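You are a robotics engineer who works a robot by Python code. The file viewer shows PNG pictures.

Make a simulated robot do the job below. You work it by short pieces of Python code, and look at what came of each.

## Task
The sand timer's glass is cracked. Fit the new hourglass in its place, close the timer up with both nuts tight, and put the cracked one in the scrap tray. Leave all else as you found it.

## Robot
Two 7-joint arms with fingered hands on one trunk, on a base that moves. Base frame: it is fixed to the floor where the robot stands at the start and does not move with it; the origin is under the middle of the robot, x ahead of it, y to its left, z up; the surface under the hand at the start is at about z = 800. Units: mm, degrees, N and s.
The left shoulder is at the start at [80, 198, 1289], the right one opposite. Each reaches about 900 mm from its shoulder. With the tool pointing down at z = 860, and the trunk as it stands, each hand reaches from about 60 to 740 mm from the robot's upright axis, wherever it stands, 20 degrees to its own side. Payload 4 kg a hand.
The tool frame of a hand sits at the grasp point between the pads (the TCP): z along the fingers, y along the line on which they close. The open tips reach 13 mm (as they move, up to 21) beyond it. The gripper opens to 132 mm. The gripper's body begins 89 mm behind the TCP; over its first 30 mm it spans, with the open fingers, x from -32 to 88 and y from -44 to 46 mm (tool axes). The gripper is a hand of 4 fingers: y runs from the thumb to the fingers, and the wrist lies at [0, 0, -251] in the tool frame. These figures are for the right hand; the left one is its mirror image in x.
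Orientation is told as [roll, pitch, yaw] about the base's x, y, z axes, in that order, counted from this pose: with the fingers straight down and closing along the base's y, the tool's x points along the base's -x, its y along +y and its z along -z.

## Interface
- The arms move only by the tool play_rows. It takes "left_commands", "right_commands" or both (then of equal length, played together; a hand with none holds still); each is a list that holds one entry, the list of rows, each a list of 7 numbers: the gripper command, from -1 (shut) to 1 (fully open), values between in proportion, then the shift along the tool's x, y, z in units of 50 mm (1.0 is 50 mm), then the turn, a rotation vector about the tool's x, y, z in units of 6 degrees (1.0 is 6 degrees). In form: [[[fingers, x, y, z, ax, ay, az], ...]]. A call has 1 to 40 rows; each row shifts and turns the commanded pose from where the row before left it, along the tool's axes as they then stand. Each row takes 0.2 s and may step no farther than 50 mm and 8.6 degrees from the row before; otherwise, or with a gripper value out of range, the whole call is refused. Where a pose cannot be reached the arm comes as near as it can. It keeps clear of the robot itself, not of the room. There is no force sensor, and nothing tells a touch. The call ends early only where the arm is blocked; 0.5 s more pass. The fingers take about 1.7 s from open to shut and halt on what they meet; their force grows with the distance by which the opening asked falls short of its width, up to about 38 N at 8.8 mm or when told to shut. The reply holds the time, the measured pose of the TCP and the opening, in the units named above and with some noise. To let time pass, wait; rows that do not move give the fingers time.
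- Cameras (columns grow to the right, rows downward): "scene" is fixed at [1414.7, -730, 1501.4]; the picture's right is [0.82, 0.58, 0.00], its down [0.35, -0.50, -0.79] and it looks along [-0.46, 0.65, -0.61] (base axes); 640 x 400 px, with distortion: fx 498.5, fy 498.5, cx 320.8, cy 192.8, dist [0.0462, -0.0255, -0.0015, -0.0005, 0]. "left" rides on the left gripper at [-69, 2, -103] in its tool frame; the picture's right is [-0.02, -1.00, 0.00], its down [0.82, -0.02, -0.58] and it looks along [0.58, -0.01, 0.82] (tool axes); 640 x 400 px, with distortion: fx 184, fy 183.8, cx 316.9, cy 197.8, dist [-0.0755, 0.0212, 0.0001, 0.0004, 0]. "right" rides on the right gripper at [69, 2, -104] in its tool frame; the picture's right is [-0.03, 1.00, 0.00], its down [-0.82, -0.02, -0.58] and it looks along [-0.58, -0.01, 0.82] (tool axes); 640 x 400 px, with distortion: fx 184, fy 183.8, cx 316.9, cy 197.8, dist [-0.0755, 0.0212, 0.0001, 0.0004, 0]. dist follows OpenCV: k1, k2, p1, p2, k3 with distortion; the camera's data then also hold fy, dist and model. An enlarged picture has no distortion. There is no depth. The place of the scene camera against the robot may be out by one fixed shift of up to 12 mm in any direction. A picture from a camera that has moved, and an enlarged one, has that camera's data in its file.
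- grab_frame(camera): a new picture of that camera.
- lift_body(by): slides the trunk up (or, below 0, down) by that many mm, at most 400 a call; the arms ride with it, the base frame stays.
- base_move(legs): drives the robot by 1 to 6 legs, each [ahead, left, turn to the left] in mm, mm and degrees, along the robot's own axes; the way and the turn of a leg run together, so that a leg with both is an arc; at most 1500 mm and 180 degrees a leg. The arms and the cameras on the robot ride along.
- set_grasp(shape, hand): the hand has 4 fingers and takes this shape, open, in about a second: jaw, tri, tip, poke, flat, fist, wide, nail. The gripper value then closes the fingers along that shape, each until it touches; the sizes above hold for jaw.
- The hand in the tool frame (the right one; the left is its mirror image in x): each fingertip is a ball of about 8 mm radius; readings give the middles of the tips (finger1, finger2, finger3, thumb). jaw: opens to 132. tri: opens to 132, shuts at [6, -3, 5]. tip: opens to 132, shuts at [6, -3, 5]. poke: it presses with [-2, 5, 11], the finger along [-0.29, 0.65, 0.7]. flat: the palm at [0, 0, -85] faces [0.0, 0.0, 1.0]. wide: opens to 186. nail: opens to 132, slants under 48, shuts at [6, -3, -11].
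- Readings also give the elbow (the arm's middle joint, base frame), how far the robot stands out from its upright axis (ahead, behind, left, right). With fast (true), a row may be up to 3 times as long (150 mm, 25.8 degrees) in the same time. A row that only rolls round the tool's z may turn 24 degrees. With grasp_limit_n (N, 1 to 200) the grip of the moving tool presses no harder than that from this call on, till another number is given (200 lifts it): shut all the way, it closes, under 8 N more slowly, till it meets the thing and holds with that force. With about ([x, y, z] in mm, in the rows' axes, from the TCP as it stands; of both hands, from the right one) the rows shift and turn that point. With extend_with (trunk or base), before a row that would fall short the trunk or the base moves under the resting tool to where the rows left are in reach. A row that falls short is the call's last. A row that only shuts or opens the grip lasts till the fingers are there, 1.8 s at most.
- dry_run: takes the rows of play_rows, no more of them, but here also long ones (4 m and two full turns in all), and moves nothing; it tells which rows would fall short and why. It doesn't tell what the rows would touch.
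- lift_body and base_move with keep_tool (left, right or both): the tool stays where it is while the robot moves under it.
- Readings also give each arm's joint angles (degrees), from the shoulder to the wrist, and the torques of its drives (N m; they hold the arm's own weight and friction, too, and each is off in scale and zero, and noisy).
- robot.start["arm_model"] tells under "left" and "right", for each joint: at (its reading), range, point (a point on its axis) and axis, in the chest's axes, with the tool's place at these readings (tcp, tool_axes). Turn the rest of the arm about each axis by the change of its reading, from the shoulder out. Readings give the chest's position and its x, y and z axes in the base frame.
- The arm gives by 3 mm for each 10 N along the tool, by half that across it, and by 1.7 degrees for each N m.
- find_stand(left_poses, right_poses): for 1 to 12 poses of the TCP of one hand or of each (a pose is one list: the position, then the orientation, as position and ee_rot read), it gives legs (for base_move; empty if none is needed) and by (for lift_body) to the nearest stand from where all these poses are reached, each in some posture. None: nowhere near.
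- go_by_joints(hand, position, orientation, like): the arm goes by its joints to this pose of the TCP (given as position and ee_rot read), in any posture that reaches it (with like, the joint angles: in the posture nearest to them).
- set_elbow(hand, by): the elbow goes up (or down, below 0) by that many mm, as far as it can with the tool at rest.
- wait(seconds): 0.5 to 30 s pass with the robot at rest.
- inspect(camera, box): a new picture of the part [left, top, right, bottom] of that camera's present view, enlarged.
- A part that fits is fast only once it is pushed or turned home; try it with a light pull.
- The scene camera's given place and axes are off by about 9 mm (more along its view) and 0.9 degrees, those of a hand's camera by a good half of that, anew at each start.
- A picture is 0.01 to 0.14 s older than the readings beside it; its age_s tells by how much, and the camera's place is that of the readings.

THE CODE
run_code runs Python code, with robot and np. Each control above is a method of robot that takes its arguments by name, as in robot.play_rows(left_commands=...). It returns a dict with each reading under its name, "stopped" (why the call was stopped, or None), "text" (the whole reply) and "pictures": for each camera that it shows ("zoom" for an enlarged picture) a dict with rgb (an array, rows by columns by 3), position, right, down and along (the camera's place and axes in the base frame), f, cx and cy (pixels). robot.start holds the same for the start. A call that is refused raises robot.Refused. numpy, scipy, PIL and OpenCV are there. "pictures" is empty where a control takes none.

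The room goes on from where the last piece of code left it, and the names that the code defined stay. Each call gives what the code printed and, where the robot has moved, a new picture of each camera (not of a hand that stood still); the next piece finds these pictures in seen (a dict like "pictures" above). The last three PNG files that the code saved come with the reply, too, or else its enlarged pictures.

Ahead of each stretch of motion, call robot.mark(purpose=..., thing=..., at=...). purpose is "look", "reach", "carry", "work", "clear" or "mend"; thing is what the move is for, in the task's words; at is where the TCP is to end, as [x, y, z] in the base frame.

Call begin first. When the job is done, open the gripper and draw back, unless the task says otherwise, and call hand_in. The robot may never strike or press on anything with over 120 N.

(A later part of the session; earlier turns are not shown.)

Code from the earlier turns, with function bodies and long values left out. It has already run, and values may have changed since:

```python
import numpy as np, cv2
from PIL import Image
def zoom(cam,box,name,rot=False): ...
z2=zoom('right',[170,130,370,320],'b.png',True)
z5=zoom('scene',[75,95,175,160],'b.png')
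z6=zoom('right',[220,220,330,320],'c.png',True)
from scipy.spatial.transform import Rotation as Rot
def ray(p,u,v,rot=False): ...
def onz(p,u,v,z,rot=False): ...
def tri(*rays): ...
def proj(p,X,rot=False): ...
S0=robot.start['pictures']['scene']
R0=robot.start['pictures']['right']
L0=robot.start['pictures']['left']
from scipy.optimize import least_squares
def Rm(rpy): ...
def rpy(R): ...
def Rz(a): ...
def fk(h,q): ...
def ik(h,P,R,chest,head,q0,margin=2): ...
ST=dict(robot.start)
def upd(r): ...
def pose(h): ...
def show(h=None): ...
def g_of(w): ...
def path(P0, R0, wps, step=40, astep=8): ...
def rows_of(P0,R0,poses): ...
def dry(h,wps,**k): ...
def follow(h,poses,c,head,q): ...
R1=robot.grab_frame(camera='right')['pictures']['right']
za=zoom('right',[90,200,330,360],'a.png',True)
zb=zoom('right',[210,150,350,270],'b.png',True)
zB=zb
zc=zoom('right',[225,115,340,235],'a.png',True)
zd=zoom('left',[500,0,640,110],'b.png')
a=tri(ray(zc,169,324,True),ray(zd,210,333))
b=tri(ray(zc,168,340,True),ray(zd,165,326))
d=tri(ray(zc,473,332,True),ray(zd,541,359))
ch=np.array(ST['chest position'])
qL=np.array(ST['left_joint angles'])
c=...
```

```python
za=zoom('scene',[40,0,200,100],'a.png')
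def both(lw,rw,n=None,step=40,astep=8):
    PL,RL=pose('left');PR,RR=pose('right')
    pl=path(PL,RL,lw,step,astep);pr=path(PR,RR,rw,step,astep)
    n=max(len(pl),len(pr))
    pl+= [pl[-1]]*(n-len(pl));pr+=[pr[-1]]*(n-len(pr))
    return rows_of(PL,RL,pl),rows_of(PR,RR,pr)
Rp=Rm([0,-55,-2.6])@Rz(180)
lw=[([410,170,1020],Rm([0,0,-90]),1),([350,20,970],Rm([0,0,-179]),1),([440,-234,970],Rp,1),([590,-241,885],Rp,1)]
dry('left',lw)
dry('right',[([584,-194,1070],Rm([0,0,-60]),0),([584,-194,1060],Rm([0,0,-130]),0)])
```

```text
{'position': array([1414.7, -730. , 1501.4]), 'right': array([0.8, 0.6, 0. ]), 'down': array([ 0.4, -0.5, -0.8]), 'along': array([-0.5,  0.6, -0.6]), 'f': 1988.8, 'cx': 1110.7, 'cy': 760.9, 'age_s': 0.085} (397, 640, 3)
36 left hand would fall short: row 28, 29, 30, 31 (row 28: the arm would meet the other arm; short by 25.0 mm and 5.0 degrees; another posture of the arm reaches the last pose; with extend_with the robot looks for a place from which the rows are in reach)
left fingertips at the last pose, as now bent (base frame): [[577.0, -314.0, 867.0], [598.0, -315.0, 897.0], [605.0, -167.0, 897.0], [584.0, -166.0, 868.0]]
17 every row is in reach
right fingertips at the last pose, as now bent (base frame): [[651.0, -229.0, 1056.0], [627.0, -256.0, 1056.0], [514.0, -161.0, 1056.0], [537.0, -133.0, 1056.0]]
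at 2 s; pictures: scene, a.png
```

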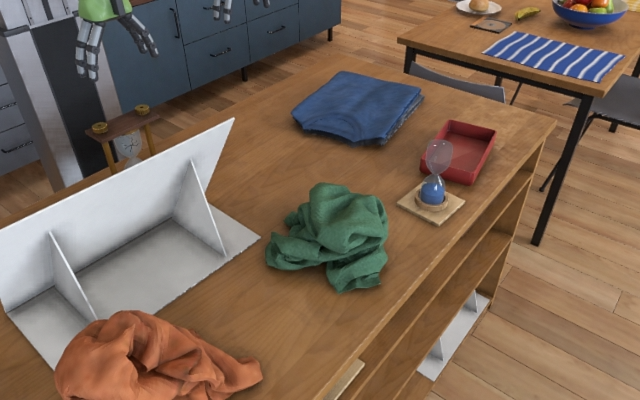

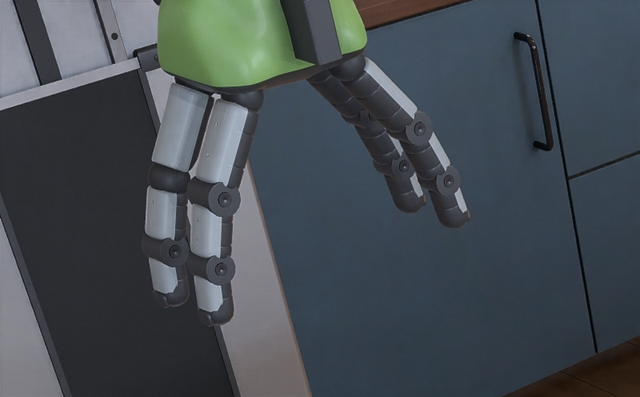

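```python
def play(lw=None,rw=None,step=40,astep=8,**k):
    if lw is not None and rw is not None:
        a,b=both(lw,rw,step=step,astep=astep);r=robot.play_rows(left_commands=[a],right_commands=[b],**k)
    else:
        h='left' if lw is not None else 'right';P,R=pose(h)
        rows=rows_of(P,R,path(P,R,lw if lw is not None else rw,step,astep));r=robot.play_rows(**{h+'_commands':[rows]},**k)
    upd(r)
    if r['stopped']:print('STOPPED',r['text'])
    return r
def grab(c): return robot.grab_frame(camera=c)['pictures'][c]
def look(h,P,w,name=None,rot=False):
    p=grab(h);u,v=proj(p,np.array(P,float))[0]
    box=[int(max(0,u-w/2)),int(max(0,v-w*.31)),int(min(640,u+w/2)),int(min(400,v+w*.31))]
    z=robot.inspect(camera=h,box=box)['pictures']['zoom']
    if h!='scene':z['P'],z['R']=pose(h);z['tips']=np.array(ST[h+'_fingertips'])
    if name:
        im=Image.fromarray(z['rgb']);(im.rotate(180) if rot else im).save(name)
    return z
robot.mark(purpose='reach',thing='left nut (right hand) and the posts of the timer (left hand)',at=[585,-195,1055])
r=play(lw=[([410,160,1020],Rm([0,0,-88]),1,11)],rw=[([570,-192,1075],Rm([0,0,-30]),-0.2,5),([585,-195,1060],Rm([0,0,-70]),-0.2,6)])
show()
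zA1=look('right',[585,-205,1007],200,'a.png')
print(r['pictures'].keys())
```

```text
left [409.1, 159.1, 1020.9] [0.0, 0.1, -88.2] open 131.9 q [-6.7, -37.6, 81.9, 73.3, 72.1, -161.8, 80.7] tq [-0.01, 6.09, 10.92, 6.71, -0.16, -0.19, 0.29] tips [[-18.0, 73.7, 4.9], [18.2, 74.4, 6.0], [18.4, -74.1, 5.2], [-18.7, -74.1, 4.3]] elb [120.5, 192.9, 1164.4]
right [584.1, -195.4, 1060.1] [0.1, -0.3, -70.2] open 52.2 q [-0.2, 12.2, 63.7, 38.1, 117.4, 150.8, 97.9] tq [0.16, 15.64, 12.95, 5.14, 0.05, 0.1, -0.07] tips [[17.8, 33.8, 5.1], [-18.5, 34.3, 5.6], [-18.4, -33.6, 5.0], [18.4, -33.8, 6.3]] elb [285.7, -195.4, 1221.2]
t 5.4 stopped None base [-0.1, 1.8, 0.2] chest [2.6, -0.6, 1392.8]
dict_keys([])
at 5 s; pictures: scene, right, left, a.png
```

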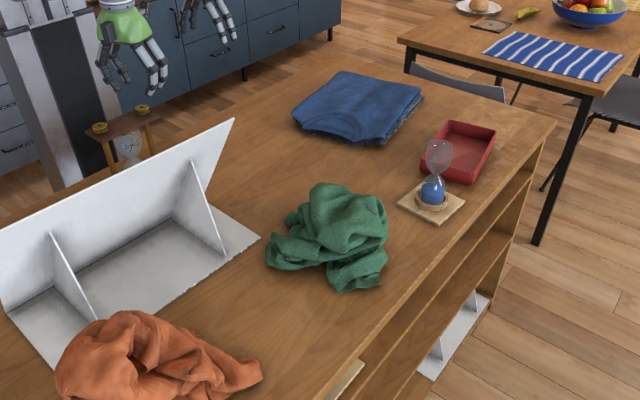

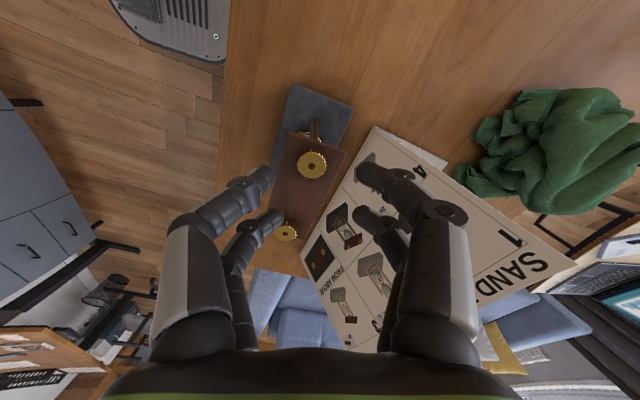

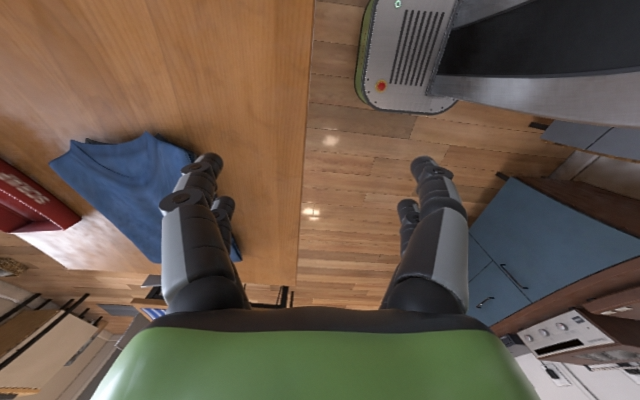

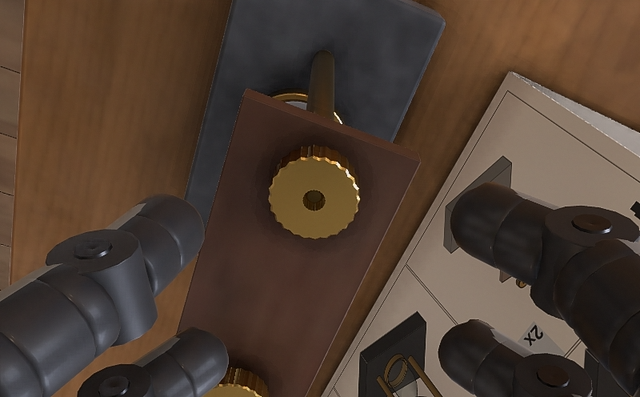

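```python
zA1b=look('right',[582,-250,1007],300,'a.png')
zcard=zoom('right',[295,150,455,350],'b.png',True)
r=play(lw=[([350,20,975],Rm([0,0,-176]),1,11)],rw=[([585,-195,1045],Rm([0,0,-128]),-0.2,11)])
show()
zA2=look('right',[585,-195,1007],200,'c.png')
```

```text
{'position': array([ 562.9, -130.3, 1164.8]), 'right': array([ 0.9,  0.3, -0. ]), 'down': array([ 0.3, -0.8,  0.6]), 'along': array([ 0.2, -0.6, -0.8]), 'f': 343.4, 'cx': 203.9, 'cy': 93.0, 'age_s': 0.1} (397, 640, 3)
left [348.9, 22.3, 974.5] [-0.1, -0.2, -175.8] open 131.9 q [-33.4, -35.0, 67.1, 80.1, 59.3, -146.9, 6.7] tq [-0.35, 6.1, 10.04, 7.27, -0.32, -0.12, 0.35] tips [[-18.0, 73.7, 4.9], [18.2, 74.4, 6.0], [18.4, -74.1, 5.2], [-18.7, -74.1, 4.3]] elb [99.3, 186.6, 1145.9]
right [584.0, -196.0, 1044.7] [-0.2, 0.3, -127.8] open 52.2 q [0.0, 15.1, 48.8, 51.0, 115.8, 153.2, 153.5] tq [0.34, 15.77, 12.72, 5.67, 0.18, 0.01, -0.12] tips [[17.8, 33.8, 5.1], [-18.5, 34.3, 5.6], [-18.4, -33.6, 5.0], [18.4, -33.8, 6.3]] elb [291.5, -197.4, 1203.2]
t 8.4 stopped None base [-0.1, 1.8, 0.2] chest [2.7, -0.5, 1406.1]
at 8 s; pictures: scene, right, left, a.png, b.png, c.png
```

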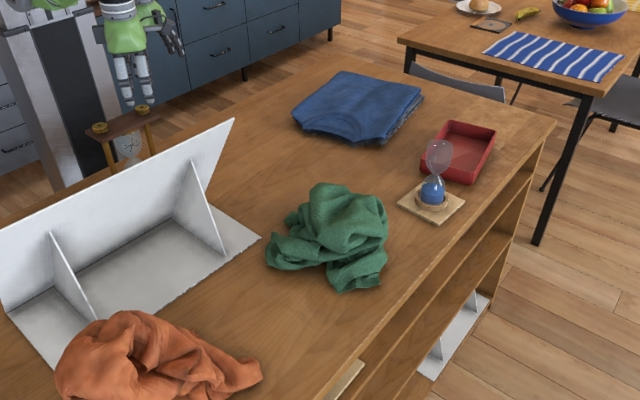

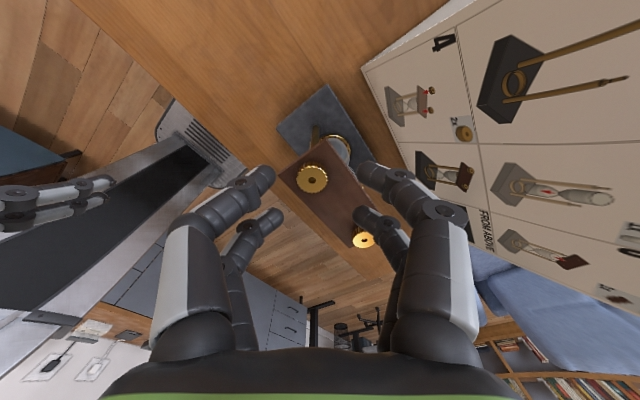

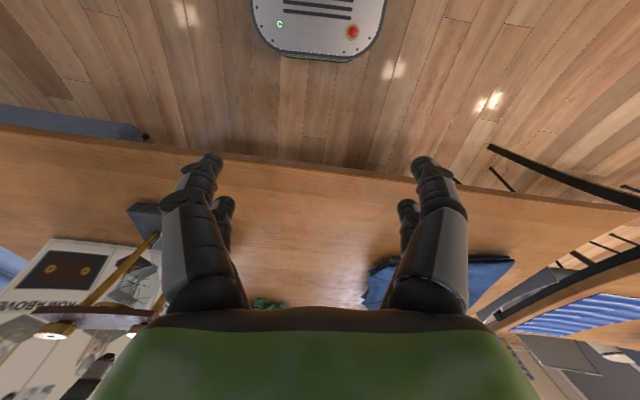

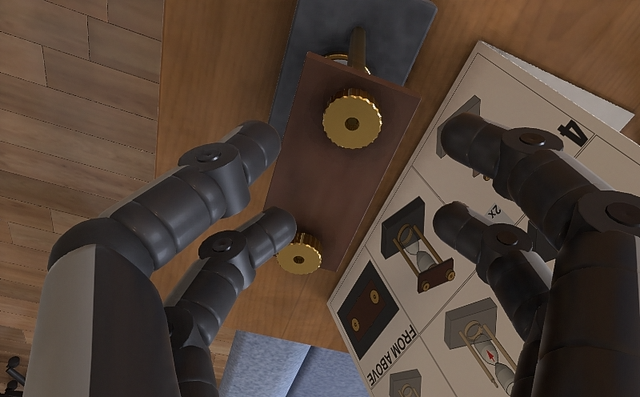

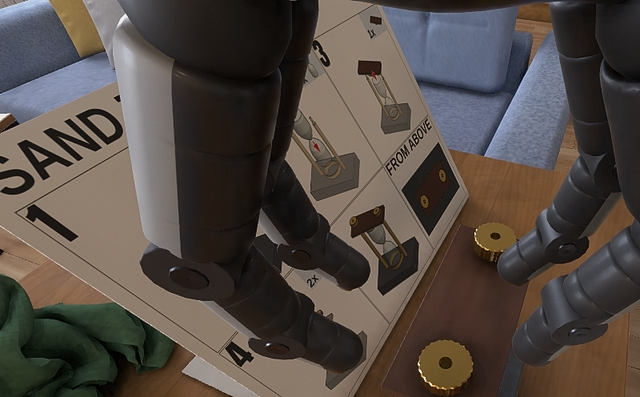

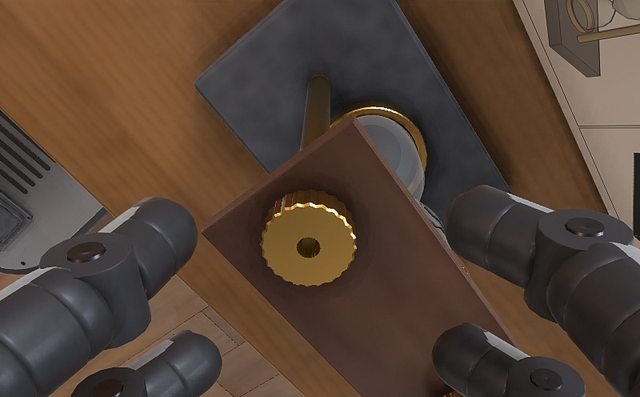

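```python
L2=grab('left');R2=grab('right')
print([onz(L2,u,v,0) for u,v in [(160,148),(320,166),(480,185),(560,197)]],[onz(L2,u,v,800) for u,v in [(160,148),(320,166),(480,185)]])
zq=robot.inspect(camera='right',box=[375,20,640,320])['pictures']['zoom']
Image.fromarray(zq['rgb']).rotate(90,expand=True).resize((794,1280)).save('a.png')
zl1=zoom('left',[0,225,170,345],'b.png',True)
zl2=zoom('left',[440,100,640,260],'c.png',True)
rs=[ray(z6,255,101,True),ray(zB,251,174,True),ray(zA1,314,200),ray(zA2,308,247)]
print(tri(*rs),tri(*rs[2:]))
for z in (zA1,zA2): print(proj(z,z['P']+z['tips']@z['R'].T),z['f'], z['R'].T@(z['position']-z['P']))
```

```text
[array([ 746.6, -933.2,    0. ]), array([783.5,  81.4,   0. ]), array([ 809.2, 1235. ,    0. ]), array([ 847.1, 1926.7,    0. ])] [array([ 400.7, -230.1,  800. ]), array([410.2,  31.4, 800. ]), array([416.8, 328.6, 800. ])]
{'position': array([ 280.6,   14. , 1077.7]), 'right': array([-0.1,  1. , -0. ]), 'down': array([0.8, 0.1, 0.6]), 'along': array([ 0.6,  0.1, -0.8]), 'f': 562.9, 'cx': 1054.0, 'cy': -85.5, 'age_s': 0.083} (397, 640, 3)
{'position': array([ 280.6,   14. , 1077.7]), 'right': array([-0.1,  1. , -0. ]), 'down': array([0.8, 0.1, 0.6]), 'along': array([ 0.6,  0.1, -0.8]), 'f': 425.9, 'cx': -209.0, 'cy': 242.5, 'age_s': 0.083} (397, 640, 3)
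(array([ 578.6, -196.5, 1014.5]), [4.4, 2.8, 4.3, 3.0]) (array([ 580. , -195.6, 1024.1]), [0.4, 0.4])
[[488.7 186.8]
 [470.1 322.9]
 [195.2 328.9]
 [167.3 188.7]] 566.8 [  67.9    2.3 -105.1]
[[479.6 198.3]
 [461.7 332.1]
 [188.6 338.8]
 [160.7 200.8]] 566.6 [  69.8    2.3 -104.7]
at 8 s; pictures: a.png, b.png, c.png
```

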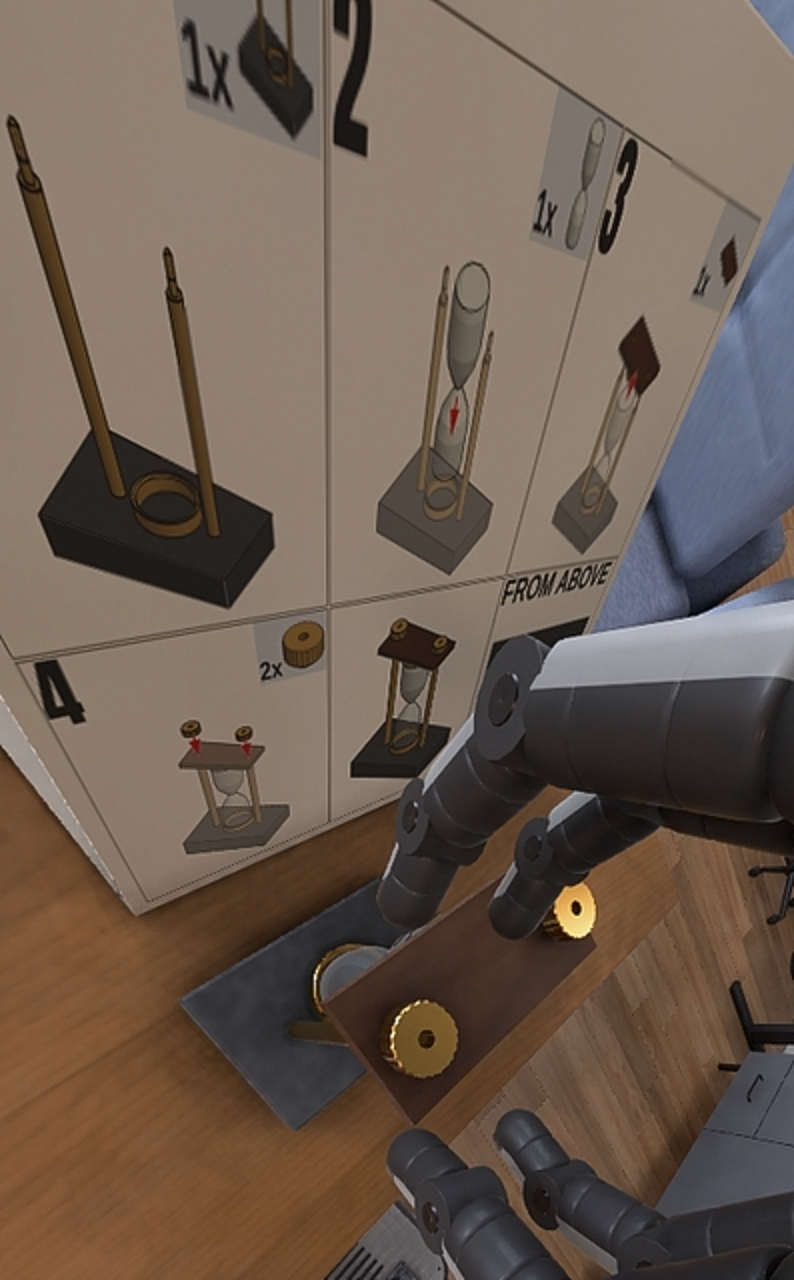

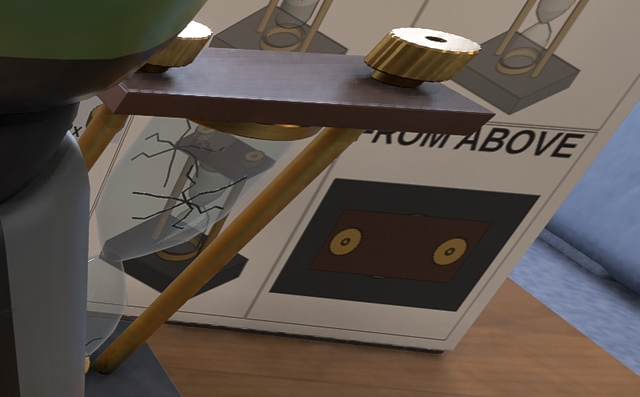

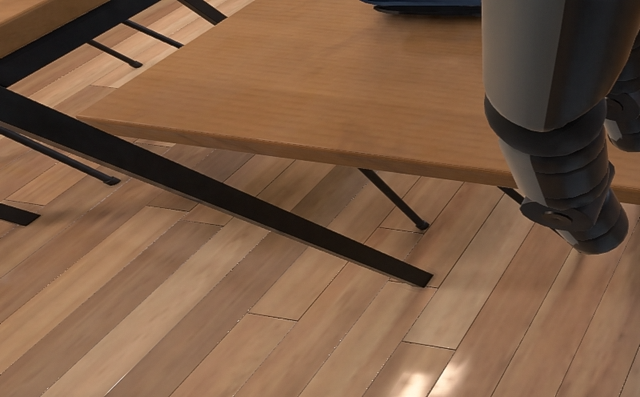

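```python
for i in range(3):
    r=robot.grab_frame(camera='right');print(r['pictures']['right']['position'],r.get('right_position'),r.get('time_s'))
zt=robot.inspect(camera='right',box=[240,150,400,250])['pictures']['zoom']
Image.fromarray(zt['rgb']).resize((1280,794),Image.BICUBIC).save('a.png');print(zt['f'])
zu=robot.inspect(camera='left',box=[170,135,460,240])['pictures']['zoom']
Image.fromarray(zu['rgb']).resize((1280,794),Image.BICUBIC).save('b.png');print(zu['f'])
```

```text
[ 628.6 -142.9 1149.8] None None
[ 628.6 -142.9 1149.8] None None
[ 628.6 -142.9 1149.8] None None
715.0
386.8
at 8 s; pictures: a.png, b.png
```

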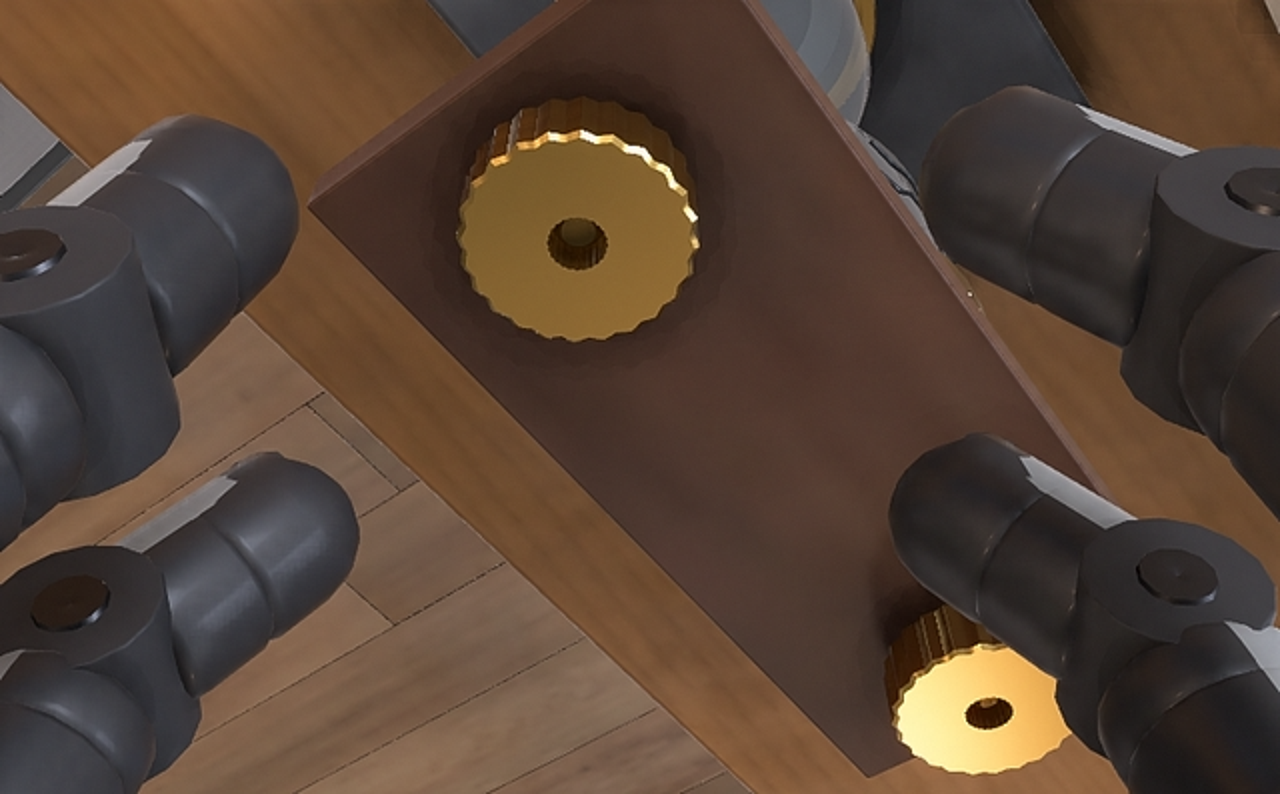

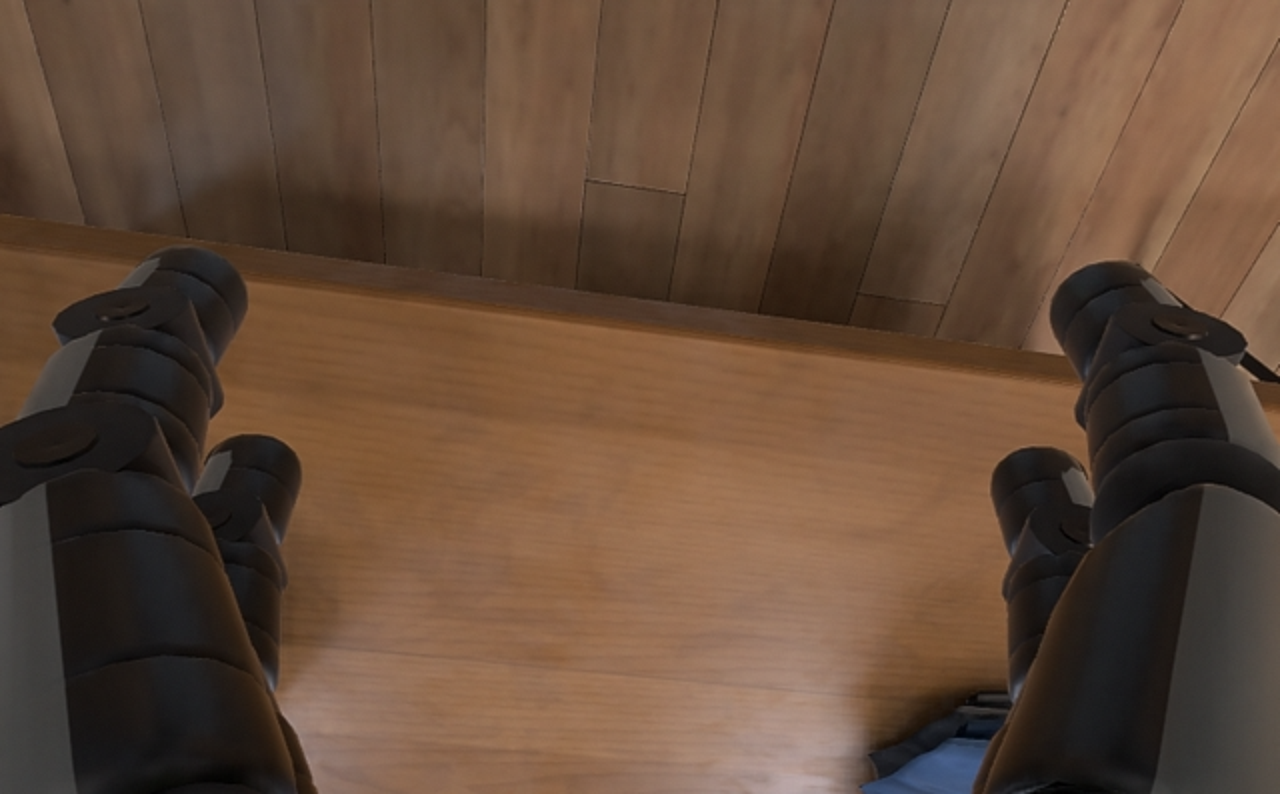

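```python
def axes(p): return np.array([p['right'],p['down'],p['along']],float).T
def ortho(M):
    u,s,v=np.linalg.svd(M);return u@v
# nominal mounts
def mount(p,P,R): return R.T@(p['position']-P),R.T@axes(p)
mR=[mount(R0,np.array(robot.start['right_position']),Rm(robot.start['right_ee_rot'])),mount(R1,np.array([501.6,-170.8,1079.6]),Rm([-.1,.1,0])),mount(zA1,zA1['P'],zA1['R']),mount(zA2,zA2['P'],zA2['R'])]
mL=[mount(L0,np.array(robot.start['left_position']),Rm(robot.start['left_ee_rot'])),mount(zd,np.array([479.4,224.6,1079.0]),Rm([0,-.1,.1])),mount(L2,*pose('left'))]
np.set_printoptions(precision=3)
for m in mR+mL:print(m[0],np.degrees(Rot.from_matrix(m[1]).as_euler('xyz')))
np.set_printoptions(precision=1)
NOM={'right':(np.mean([m[0] for m in mR],0),ortho(np.mean([m[1] for m in mR],0))),'left':(np.mean([m[0] for m in mL],0),ortho(np.mean([m[1] for m in mL],0)))}
def cdir(p,u,v,rot=False):
    o,d=ray(p,u,v,rot);return ortho(axes(p)).T@d
OBS=[] # (cam,view,pic,name,dir)
def ob(cam,view,p,pts,rot=False,s=1):
    for n,(u,v) in pts.items(): OBS.append((cam,view,p,n,cdir(p,(u+.5)/s-.5,(v+.5)/s-.5,rot),p['f']))
ob('right','r0',z6,dict(nA=(255,101),pNL=(171,236),pNLb=(171,266),pFL=(173,101)),True)
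ob('right','r0',z2,dict(bFL=(198,228),bNL=(191,340),bNR=(436,343),cBL=(215,204)),True)
ob('right','r1',zB,dict(nA=(251,174),pNL=(205,254),pNLb=(205,264),pFL=(206,147),cBL=(189,241)),True)
ob('right','r1',zc,dict(bNL=(169,324),bFL=(177,168),bNR=(473,332)),True)
ob('right','r2',zA1,dict(nA=(314,200),pNL=(244,96),pFL=(420,162),bFL=(444,20),cBL=(508,72)))
ob('right','r2',zA1b,dict(nB=(298,259)))
ob('right','r3',zA2,dict(pFL=(355,119),bNL=(196,85)))
ob('right','r3',zt,dict(nB=(989,712),pNR=(868,777),nA=(578,243),pNL=(308,207)),s=2)
ob('left','l1',zd,dict(bNL=(210,333),bFL=(418,26),bNR=(541,359)))
ob('left','l3',zl1,dict(nB=(436,39),pNR=(494,114),pNL=(127,90)),True)
ob('scene','s',z5,dict(nA=(420,76),nB=(165,187),pFL=(526,120),pNR=(79,220)))
TIPS=[]
def tipob(cam,p,c,pts,s=1):
    for u,v in pts:TIPS.append((cam,np.array(c,float),cdir(p,(u+.5)/s-.5,(v+.5)/s-.5)))
tipob('right',zt,[18,-34.1,5.3],[(298,207),(195,115),(272,146)],2)
tipob('right',zt,[18,34.1,5.3],[(921,190),(1022,87),(945,122)],2)
tipob('right',zt,[-18,-34.1,5.3],[(359,535),(272,453),(335,476)],2)
tipob('right',zt,[-18,34.1,5.3],[(889,517),(975,434),(912,461)],2)
tipob('left',zu,[-18,74,5.1],[(247,292),(190,248)],2)
tipob('left',zu,[-18,-74,5.1],[(1050,305),(1108,261)],2)
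tipob('left',zu,[18,74,5.1],[(301,472),(252,434)],2)
tipob('left',zu,[18,-74,5.1],[(991,487),(1038,447)],2)
CAL={}
def BA(verbose=True):
    names=sorted({o[3] for o in OBS});views=sorted({o[1] for o in OBS});cams=['right','left','scene']
    X0=[]
    for n in names:
        X0.append(tri(*[(o[2]['position'],ortho(axes(o[2]))@o[4]) for o in OBS if o[3]==n])[0])
    x0=np.r_[np.zeros(18),np.zeros(6*len(views)),np.ravel(X0)]
    def f(x):
        D=x[:18].reshape(3,6);V=x[18:18+6*len(views)].reshape(-1,6);X=x[18+6*len(views):].reshape(-1,3);r=[]
        for cam,view,p,n,d,ff in OBS:
            A=ortho(axes(p));dd=D[cams.index(cam)]+V[views.index(view)]
            o=p['position']+A@dd[:3];B=A@Rot.from_rotvec(np.radians(dd[3:])).as_matrix()
            y=B.T@(X[names.index(n)]-o);r+=list((y[:2]/y[2]-d[:2]/d[2])*min(ff,1500)/1.5)
        for cam,c,d in TIPS:
            t,A=NOM[cam];dd=D[cams.index(cam)];o=t+A@dd[:3];w=A@Rot.from_rotvec(np.radians(dd[3:])).as_matrix()@d
            r.append((np.linalg.norm(np.cross(c-o,w))-8)/0.5)
        r+=list((D[:2]/[3,3,3,.4,.4,.4]).ravel())+list(D[2]/[9,9,10,.6,.6,.6])+list((V/[.5,.5,.5,.12,.12,.12]).ravel())
        return np.array(r)
    s=least_squares(f,x0,loss='soft_l1',f_scale=1.5);x=s.x
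    for i,c in enumerate(cams):CAL[c]=x[6*i:6*i+6]
    PT=dict(zip(names,x[18+6*len(views):].reshape(-1,3)))
    if verbose:
        print({c:np.round(v,2).tolist() for c,v in CAL.items()})
        for n in names:print(n,PT[n])
        rr=s.fun[:2*len(OBS)].reshape(-1,2)*1.5
        print([(o[1],o[3],np.round(q,1).tolist()) for o,q in zip(OBS,rr) if np.abs(q).max()>2])
        print('tips',s.fun[2*len(OBS):2*len(OBS)+len(TIPS)]*.5)
        print(dict(zip(views,np.round(x[18:18+6*len(views)].reshape(-1,6),1).tolist())))
    return PT
PT=BA()
```

```text
[  68.4      1.521 -102.503] [-35.217   0.072  91.45 ]
[  69.879    1.321 -102.481] [-35.274   0.103  91.419]
[  67.883    2.289 -105.053] [-35.217  -0.213  91.433]
[  69.842    2.33  -104.745] [-35.269  -0.041  91.499]
[ -68.058    2.682 -101.063] [-35.33  -0.05 -91.2 ]
[ -68.388    3.681 -103.781] [-35.294  -0.089 -91.294]
[ -69.084    3.096 -102.965] [-35.233  -0.145 -91.289]
{'right': [1.04, -6.13, -2.42, 0.04, -0.53, 0.43], 'left': [3.45, 0.67, -8.03, -0.2, -0.54, 0.21], 'scene': [-2.15, 3.3, -1.7, -0.16, -0.21, -0.16]}
bFL [ 635.  -158.   830.5]
bNL [ 527.8 -152.9  829.6]
bNR [ 518.2 -328.5  832.7]
cBL [ 689.4 -174.5  802.6]
nA [ 578.6 -196.4 1006.3]
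nB [ 573.4 -292.7 1006.4]
pFL [ 608.7 -180.4  991.6]
pNL [ 551.  -177.1  992.4]
pNLb [ 551.7 -177.3  984.2]
pNR [ 544.  -308.7  992.1]
[('l1', 'bNL', [0.9, -2.1])]
tips [-0.5  0.3 -0.1 -0.3  0.4  0.1 -0.3  0.  -0.3 -0.2  0.1 -0.3  0.3  0.1  0.3  0.4  0.1 -0.1  0.2 -0.3]
{'l1': [0.0, -0.0, 0.1, -0.0, -0.1, -0.0], 'l3': [-0.1, -0.1, 0.0, 0.0, -0.0, 0.0], 'r0': [-0.2, 0.2, -0.4, -0.0, -0.0, 0.0], 'r1': [-0.2, 0.1, 0.0, -0.1, -0.0, -0.0], 'r2': [-0.2, -0.7, -0.2, 0.1, -0.0, 0.0], 'r3': [0.3, -0.3, -0.0, 0.1, 0.0, 0.0], 's': [-0.0, 0.0, -0.0, -0.0, -0.0, -0.0]}
at 8 s; pictures: none, as the robot has not moved
```

```python
def fix(p,cam):
    q=dict(p);A=ortho(axes(p));d=CAL[cam];q['position']=p['position']+A@d[:3];B=A@Rot.from_rotvec(np.radians(d[3:])).as_matrix()
    q['right'],q['down'],q['along']=B.T;return q
def tcp_from_cam(p,cam):
    t,A=NOM[cam];R=ortho(axes(p))@A.T;return p['position']-R@t,R
def mark_pts(p,cam,X,name,rot=False,s=2):
    im=cv2.resize(p['rgb'],None,fx=s,fy=s,interpolation=cv2.INTER_CUBIC)
    for u,v in proj(fix(p,cam),np.array(X,float)):
        cv2.circle(im,(int(round((u+.5)*s-.5)),int(round((v+.5)*s-.5))),2,(0,255,0),-1)
    im=Image.fromarray(im);(im.rotate(180) if rot else im).save(name)
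def circ(c,r,n=24): return [np.array(c,float)+[r*np.cos(a),r*np.sin(a),0] for a in np.linspace(0,2*np.pi,n,endpoint=False)]
Rp=Rm([0,-62,-3.1])@Rz(180)
Rmid=Rm([0,-35,-3.1])@Rz(180)
lw=[([410,-130,960],Rmid,1),([500,-240,920],Rp,1)]
r=dry('left',lw+[([583,-245,890],Rp,1)])
if 'every row' in r['text']:
    robot.mark(purpose='reach',thing='posts of the sand timer, to steady it',at=[583,-245,890])
    play(lw=lw);show()
    zp=look('left',[576,-244,900],400)
    mark_pts(zp,'left',[[578.6,-196.4,z] for z in range(830,1010,20)]+[[573.4,-292.7,z] for z in range(830,1010,20)],'a.png',True)
```

```text
12 left hand would fall short: row 5, 6, 7, 8, 9, 10, 11, 12 (row 5: the arm would meet the other arm; short by 18.0 mm and 4.0 degrees; the last pose is in reach with the trunk moved by -100.0 mm; with extend_with the robot looks for a place from which the rows are in reach)
left fingertips at the last pose, as now bent (base frame): [[575.0, -321.0, 874.0], [592.0, -321.0, 906.0], [600.0, -174.0, 905.0], [583.0, -173.0, 874.0]]
at 8 s; pictures: scene
```

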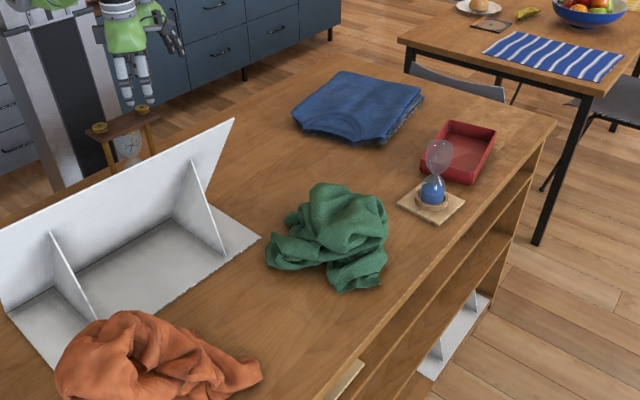

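```python
for t in (55,62,68):
  for z in (890,875):
    Rp=Rm([0,-t,-3.1])@Rz(180)
    print(t,z)
    dry('left',[([460,-40,z+25],Rp,1),([500,-240,z+15],Rp,1),([583,-245,z],Rp,1)])
    print(ik('left',[583,-245,z],Rp,np.array(ST['chest position']),0,np.array([-50,30,0,50,-40,-57,0.])))
```

```text
55 890
16 every row is in reach
left fingertips at the last pose, as now bent (base frame): [[573.0, -320.0, 875.0], [593.0, -322.0, 904.0], [602.0, -174.0, 904.0], [581.0, -173.0, 874.0]]
(array([-55.5,  46. ,  -7.9,  30.2, -47. , -55.3,  12.8]), np.float64(0.006814717086696389))
55 875
16 every row is in reach
left fingertips at the last pose, as now bent (base frame): [[573.0, -321.0, 860.0], [593.0, -322.0, 889.0], [602.0, -174.0, 889.0], [581.0, -173.0, 859.0]]
(array([-55.3,  53.4, -12.1,  18.9, -55.5, -50.7,  21.7]), np.float64(3.6386963070516236))
62 890
17 every row is in reach
left fingertips at the last pose, as now bent (base frame): [[575.0, -321.0, 874.0], [592.0, -321.0, 905.0], [600.0, -174.0, 905.0], [583.0, -173.0, 873.0]]
(array([-56.8,  52.1, -12.1,  18.9, -65.1, -53.7,  31.6]), np.float64(2.7626901842169227))
62 875
17 left hand would fall short: row 17 (row 17: the arm is stretched; short by 18.0 mm and 0.0 degrees; the last pose is in reach with the trunk moved by -50.0 mm; with extend_with the robot looks for a place from which the rows are in reach)
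left fingertips at the last pose, as now bent (base frame): [[575.0, -321.0, 859.0], [592.0, -321.0, 890.0], [600.0, -174.0, 890.0], [583.0, -173.0, 858.0]]
(array([-56.5,  51.1, -12.1,  18.9, -66.4, -52.3,  32.5]), np.float64(10.777503543662785))
68 890
18 left hand would fall short: row 18 (row 18: the arm is stretched; short by 21.0 mm and 0.0 degrees; the last pose is in reach with the trunk moved by -100.0 mm; with extend_with the robot looks for a place from which the rows are in reach)
left fingertips at the last pose, as now bent (base frame): [[577.0, -321.0, 873.0], [590.0, -321.0, 907.0], [599.0, -174.0, 906.0], [585.0, -173.0, 873.0]]
(array([-57.5,  50.1, -12.1,  18.9, -73.3, -55.8,  40. ]), np.float64(11.076316315487588))
68 875
18 left hand would fall short: row 17, 18 (row 17: the arm is stretched; short by 9.0 mm and 0.0 degrees; the last pose is in reach with the trunk moved by -50.0 mm; with extend_with the robot looks for a place from which the rows are in reach)
left fingertips at the last pose, as now bent (base frame): [[577.0, -321.0, 858.0], [590.0, -321.0, 892.0], [599.0, -174.0, 892.0], [585.0, -173.0, 858.0]]
(array([-57.3,  49.2, -12.1,  18.9, -74.5, -54.6,  40.8]), np.float64(19.320220242657644))
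at 8 s; pictures: scene
```

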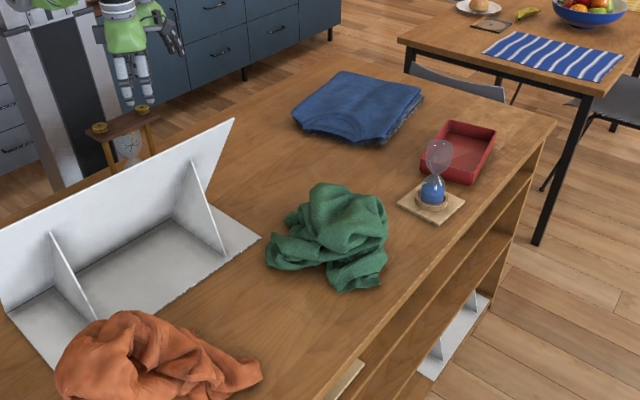

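```python
def dry2(lw,rw,delay=0,step=150,astep=30):
    PL,RL=pose('left');PR,RR=pose('right')
    pl=path(PL,RL,lw,step,astep);pr=path(PR,RR,rw,step,astep)
    if delay: pr=[(PR,RR,0)]*len(pl)+pr
    n=max(len(pl),len(pr));pl+=[pl[-1]]*(n-len(pl));pr+=[pr[-1]]*(n-len(pr))
    r=robot.dry_run(left_commands=[rows_of(PL,RL,pl)],right_commands=[rows_of(PR,RR,pr)]);print(n,r['text']);return r
Rp=Rm([0,-58,-3.1])@Rz(180)
lw=[([460,-40,915],Rp,1),([500,-240,910],Rp,1),([583,-245,897],Rp,1)]
dry2(lw,[([579,-196,1007],Rm([0,0,-128]),0),([579,-196,1007],Rm([0,0,0]),0),([579,-196,1007],Rm([0,0,170]),0),([579,-196,1040],Rm([0,0,170]),0),([560,-420,1030],Rm([0,0,90]),0),([560,-450,817],Rm([0,0,90]),0),([560,-420,1030],Rm([0,0,0]),0),([573,-293,1040],Rm([0,0,-120]),0),([573,-293,1007],Rm([0,0,-120]),0)],delay=1,astep=45)
```

```text
24 every row is in reach
left fingertips at the last pose, as now bent (base frame): [[573.0, -321.0, 881.0], [592.0, -321.0, 912.0], [601.0, -174.0, 912.0], [582.0, -173.0, 881.0]]
right fingertips at the last pose, as now bent (base frame): [[612.0, -294.0, 1002.0], [594.0, -325.0, 1002.0], [535.0, -291.0, 1003.0], [553.0, -260.0, 1002.0]]
at 8 s; pictures: scene
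```

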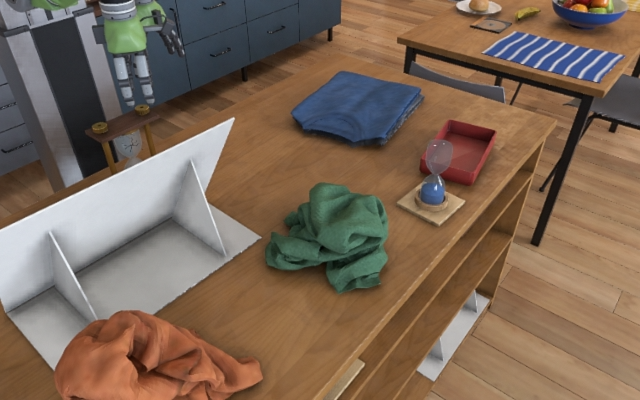

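```python
robot.mark(purpose='reach',thing='posts of the sand timer, to steady it',at=[583,-245,897])
play(lw=lw[:2]);show()
zp=look('left',[576,-244,900],420)
mark_pts(zp,'left',[[578.6,-196.4,z] for z in range(830,1010,20)]+[[573.4,-292.7,z] for z in range(830,1010,20)],'a.png',True)
print(tcp_from_cam(zp,'left')[0])
```

```text
left [500.5, -241.5, 910.4] [-0.3, 58.2, 176.5] open 131.9 q [-64.4, 18.7, 13.6, 51.4, -36.8, -73.4, 10.0] tq [0.1, 13.66, 11.2, 7.77, -1.07, -0.33, 0.21] tips [[-18.0, 73.7, 4.9], [18.2, 74.4, 6.0], [18.4, -74.1, 5.2], [-18.7, -74.1, 4.3]] elb [153.9, 41.4, 1112.6]
right [585.5, -197.5, 1044.4] [-0.3, 0.3, -127.8] open 52.2 q [0.0, 14.9, 51.3, 49.4, 114.1, 155.2, 151.7] tq [-0.36, 15.32, 13.12, 5.2, -0.02, 0.11, -0.11] tips [[17.8, 33.8, 5.1], [-18.5, 34.3, 5.6], [-18.4, -33.6, 5.0], [18.4, -33.8, 6.3]] elb [293.6, -194.4, 1199.8]
t 12.2 stopped None base [-0.1, 1.8, 0.2] chest [3.7, -1.7, 1395.7]
[ 499.4 -239.4  910. ]
at 12 s; pictures: scene, left, a.png
```

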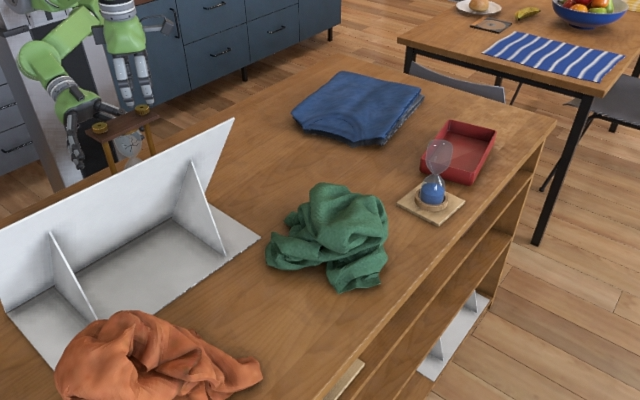

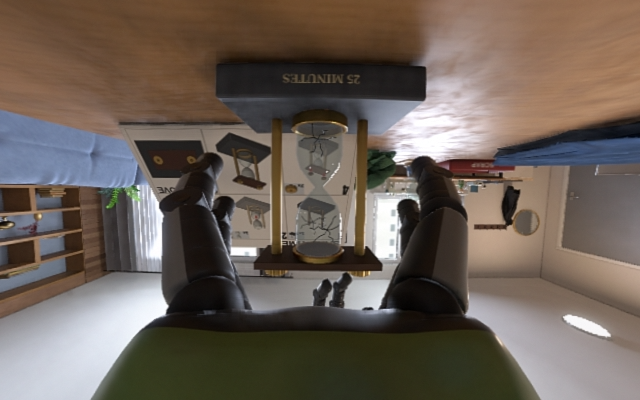

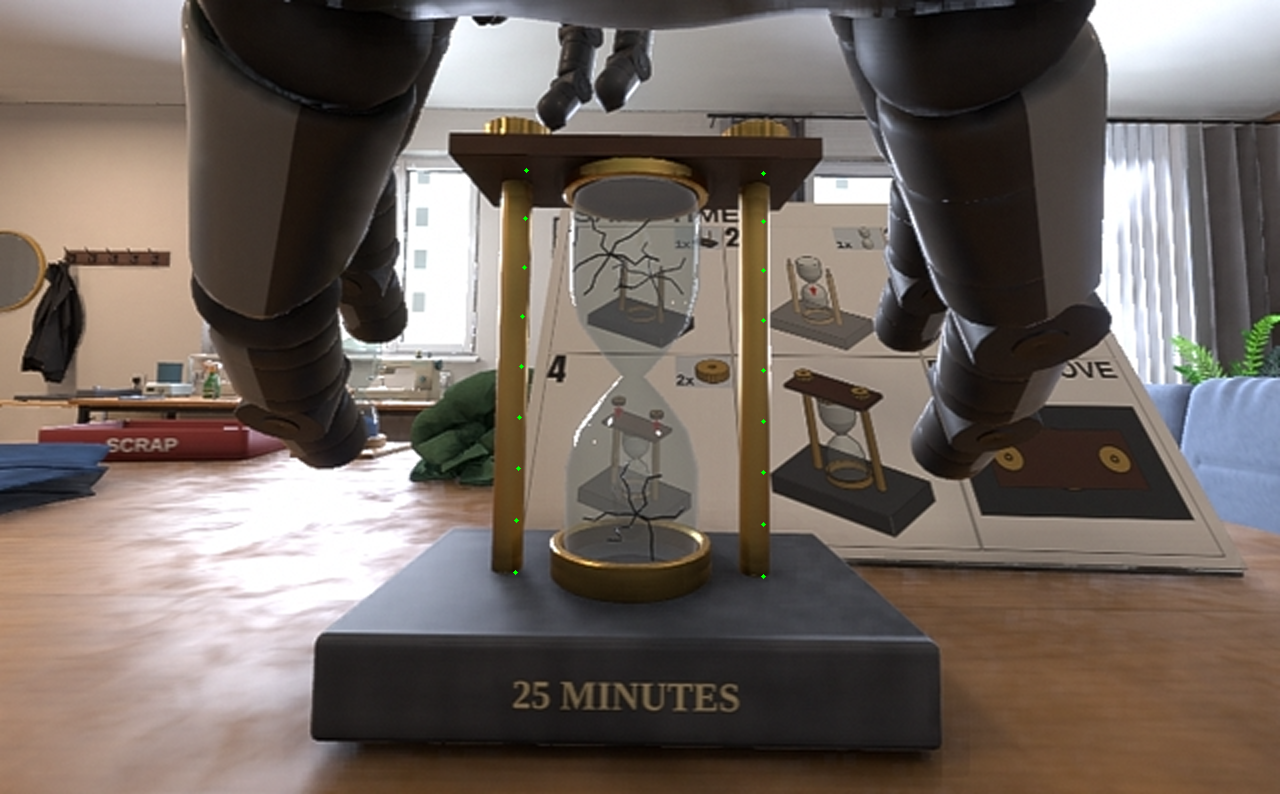

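```python
ob('left','l4',zp,dict(pNL=(451,134),pNLb=(449,153),pNR=(822,139),bNL=(315,635),bNR=(939,643),bFL=(450,528),bNLb=(311,741)),True,2)
ob('left','l1',zd,dict(bNLb=(165,326)));ob('right','r1',zc,dict(bNLb=(168,340)),True)
PT=BA()
def onplane(p,u,v,P0,n,rot=False,s=1):
    o,d=ray(p,(u+.5)/s-.5,(v+.5)/s-.5,rot);n=np.array(n,float);return o+d*((np.array(P0)-o)@n)/(d@n)
C0=(PT['nA']+PT['nB'])/2;n0=Rz(-3.1)@[1,0,0];f=fix(zp,'left')
for nm,uv in dict(postAl=(495,480),postAr=(525,480),postBl=(740,480),postBr=(770,480),gl=(567,490),gr=(698,490),gul=(571,250),gur=(699,250),waist=(634,372),ringl=(551,545),ringr=(711,548),ringbl=(551,577),url=(564,194),urr=(708,197),gtop=(635,197)).items(): print(nm,onplane(f,*uv,C0,n0,True,2))
```

```text
{'right': [1.19, -6.11, -2.39, 0.06, -0.57, 0.37], 'left': [3.06, 0.41, -7.71, -0.32, -0.49, 0.21], 'scene': [-2.56, 3.03, 0.16, -0.14, -0.2, -0.18]}
bFL [ 634.3 -157.3  830.9]
bNL [ 527.2 -152.   831.1]
bNLb [ 526.9 -151.9  804.2]
bNR [ 517.8 -328.5  832.5]
cBL [ 688.9 -174.1  802.8]
nA [ 578.6 -196.1 1006.2]
nB [ 573.5 -292.2 1006.3]
pFL [ 608.6 -180.   991.5]
pNL [ 550.9 -176.8  992.3]
pNLb [ 551.1 -176.9  984.6]
pNR [ 544.1 -308.   992. ]
[('r3', 'bNL', [-2.6, -0.1]), ('l1', 'bNL', [2.5, -2.0]), ('l1', 'bNLb', [-2.3, 0.7])]
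tips [-0.5  0.3 -0.  -0.4  0.5  0.1 -0.3  0.1 -0.2 -0.3  0.2 -0.3  0.2  0.   0.7  0.3 -0.  -0.2  0.5 -0.4]
{'l1': [-0.0, -0.0, 0.1, -0.0, -0.1, -0.0], 'l3': [-0.1, -0.1, 0.1, 0.0, 0.0, 0.0], 'l4': [-1.1, 0.1, 0.1, -0.0, -0.2, 0.0], 'r0': [0.0, 0.2, -0.5, -0.0, 0.0, 0.0], 'r1': [-0.0, 0.1, 0.0, -0.1, 0.0, -0.0], 'r2': [-0.2, -1.0, -0.2, 0.1, -0.0, 0.0], 'r3': [0.1, -0.5, -0.0, 0.1, -0.0, -0.0], 's': [-0.0, 0.0, 0.0, -0.0, -0.0, -0.0]}
postAl [ 579.1 -187.9  865.5]
postAr [ 578.4 -199.6  865.7]
postBl [ 573.9 -283.7  867. ]
postBr [ 573.2 -295.4  867.2]
gl [ 577.5 -216.2  862.1]
gr [ 574.8 -267.3  862.9]
gul [ 577.6 -215.6  957.3]
gur [ 574.8 -267.   958. ]
waist [ 576.1 -241.6  908.6]
ringl [ 577.8 -210.4  841. ]
ringr [ 574.5 -272.5  840.8]
ringbl [ 577.8 -210.7  828.9]
url [ 577.7 -212.2  980.3]
urr [ 574.6 -270.5  979.8]
gtop [ 576.2 -241.   979.4]
at 12 s; pictures: none, as the robot has not moved
```

```python
play(lw=[([560,-241.7,902],Rp,1,2),([583,-242.8,897],Rp,1,2)])
def grip(h,g,lim=None,n=1):
    k={} if lim is None else dict(grasp_limit_n=lim)
    r=robot.play_rows(**{h+'_commands':[[[g,0,0,0,0,0,0]]*n]},**k);upd(r);return r
grip('left',-1,25);show()
zp2=look('left',[576,-244,910],640,'a.png',True)
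zA3=look('right',PT['nA'],160)
mark_pts(zA3,'right',circ(PT['nA'],13.8)+[PT['nA'],PT['pNL'],PT['pFL']],'b.png')
zs=look('scene',[560,-244,950],130,'c.png')
```

```text
left [583.8, -240.3, 897.1] [0.7, 58.0, 177.5] open 104.1 q [-56.0, 33.6, 5.0, 37.2, -44.3, -59.8, 9.0] tq [0.08, 16.8, 10.81, 7.25, -0.95, -0.36, 0.23] tips [[-17.6, 64.2, 5.2], [17.8, 64.6, 4.6], [18.1, -49.2, 4.4], [-17.4, -59.9, 6.3]] elb [205.4, 10.5, 1141.6]
right [584.8, -196.4, 1044.4] [-0.3, 0.3, -127.8] open 52.2 q [-0.1, 14.7, 53.0, 48.3, 113.1, 156.4, 150.7] tq [0.35, 16.03, 12.62, 4.9, 0.22, 0.05, -0.03] tips [[17.8, 33.8, 5.1], [-18.5, 34.3, 5.6], [-18.4, -33.6, 5.0], [18.4, -33.8, 6.3]] elb [292.8, -197.3, 1196.6]
t 16.2 stopped None base [-0.1, 1.8, 0.2] chest [3.4, -2.0, 1389.2]
at 17 s; pictures: scene, left, a.png, b.png, c.png
```

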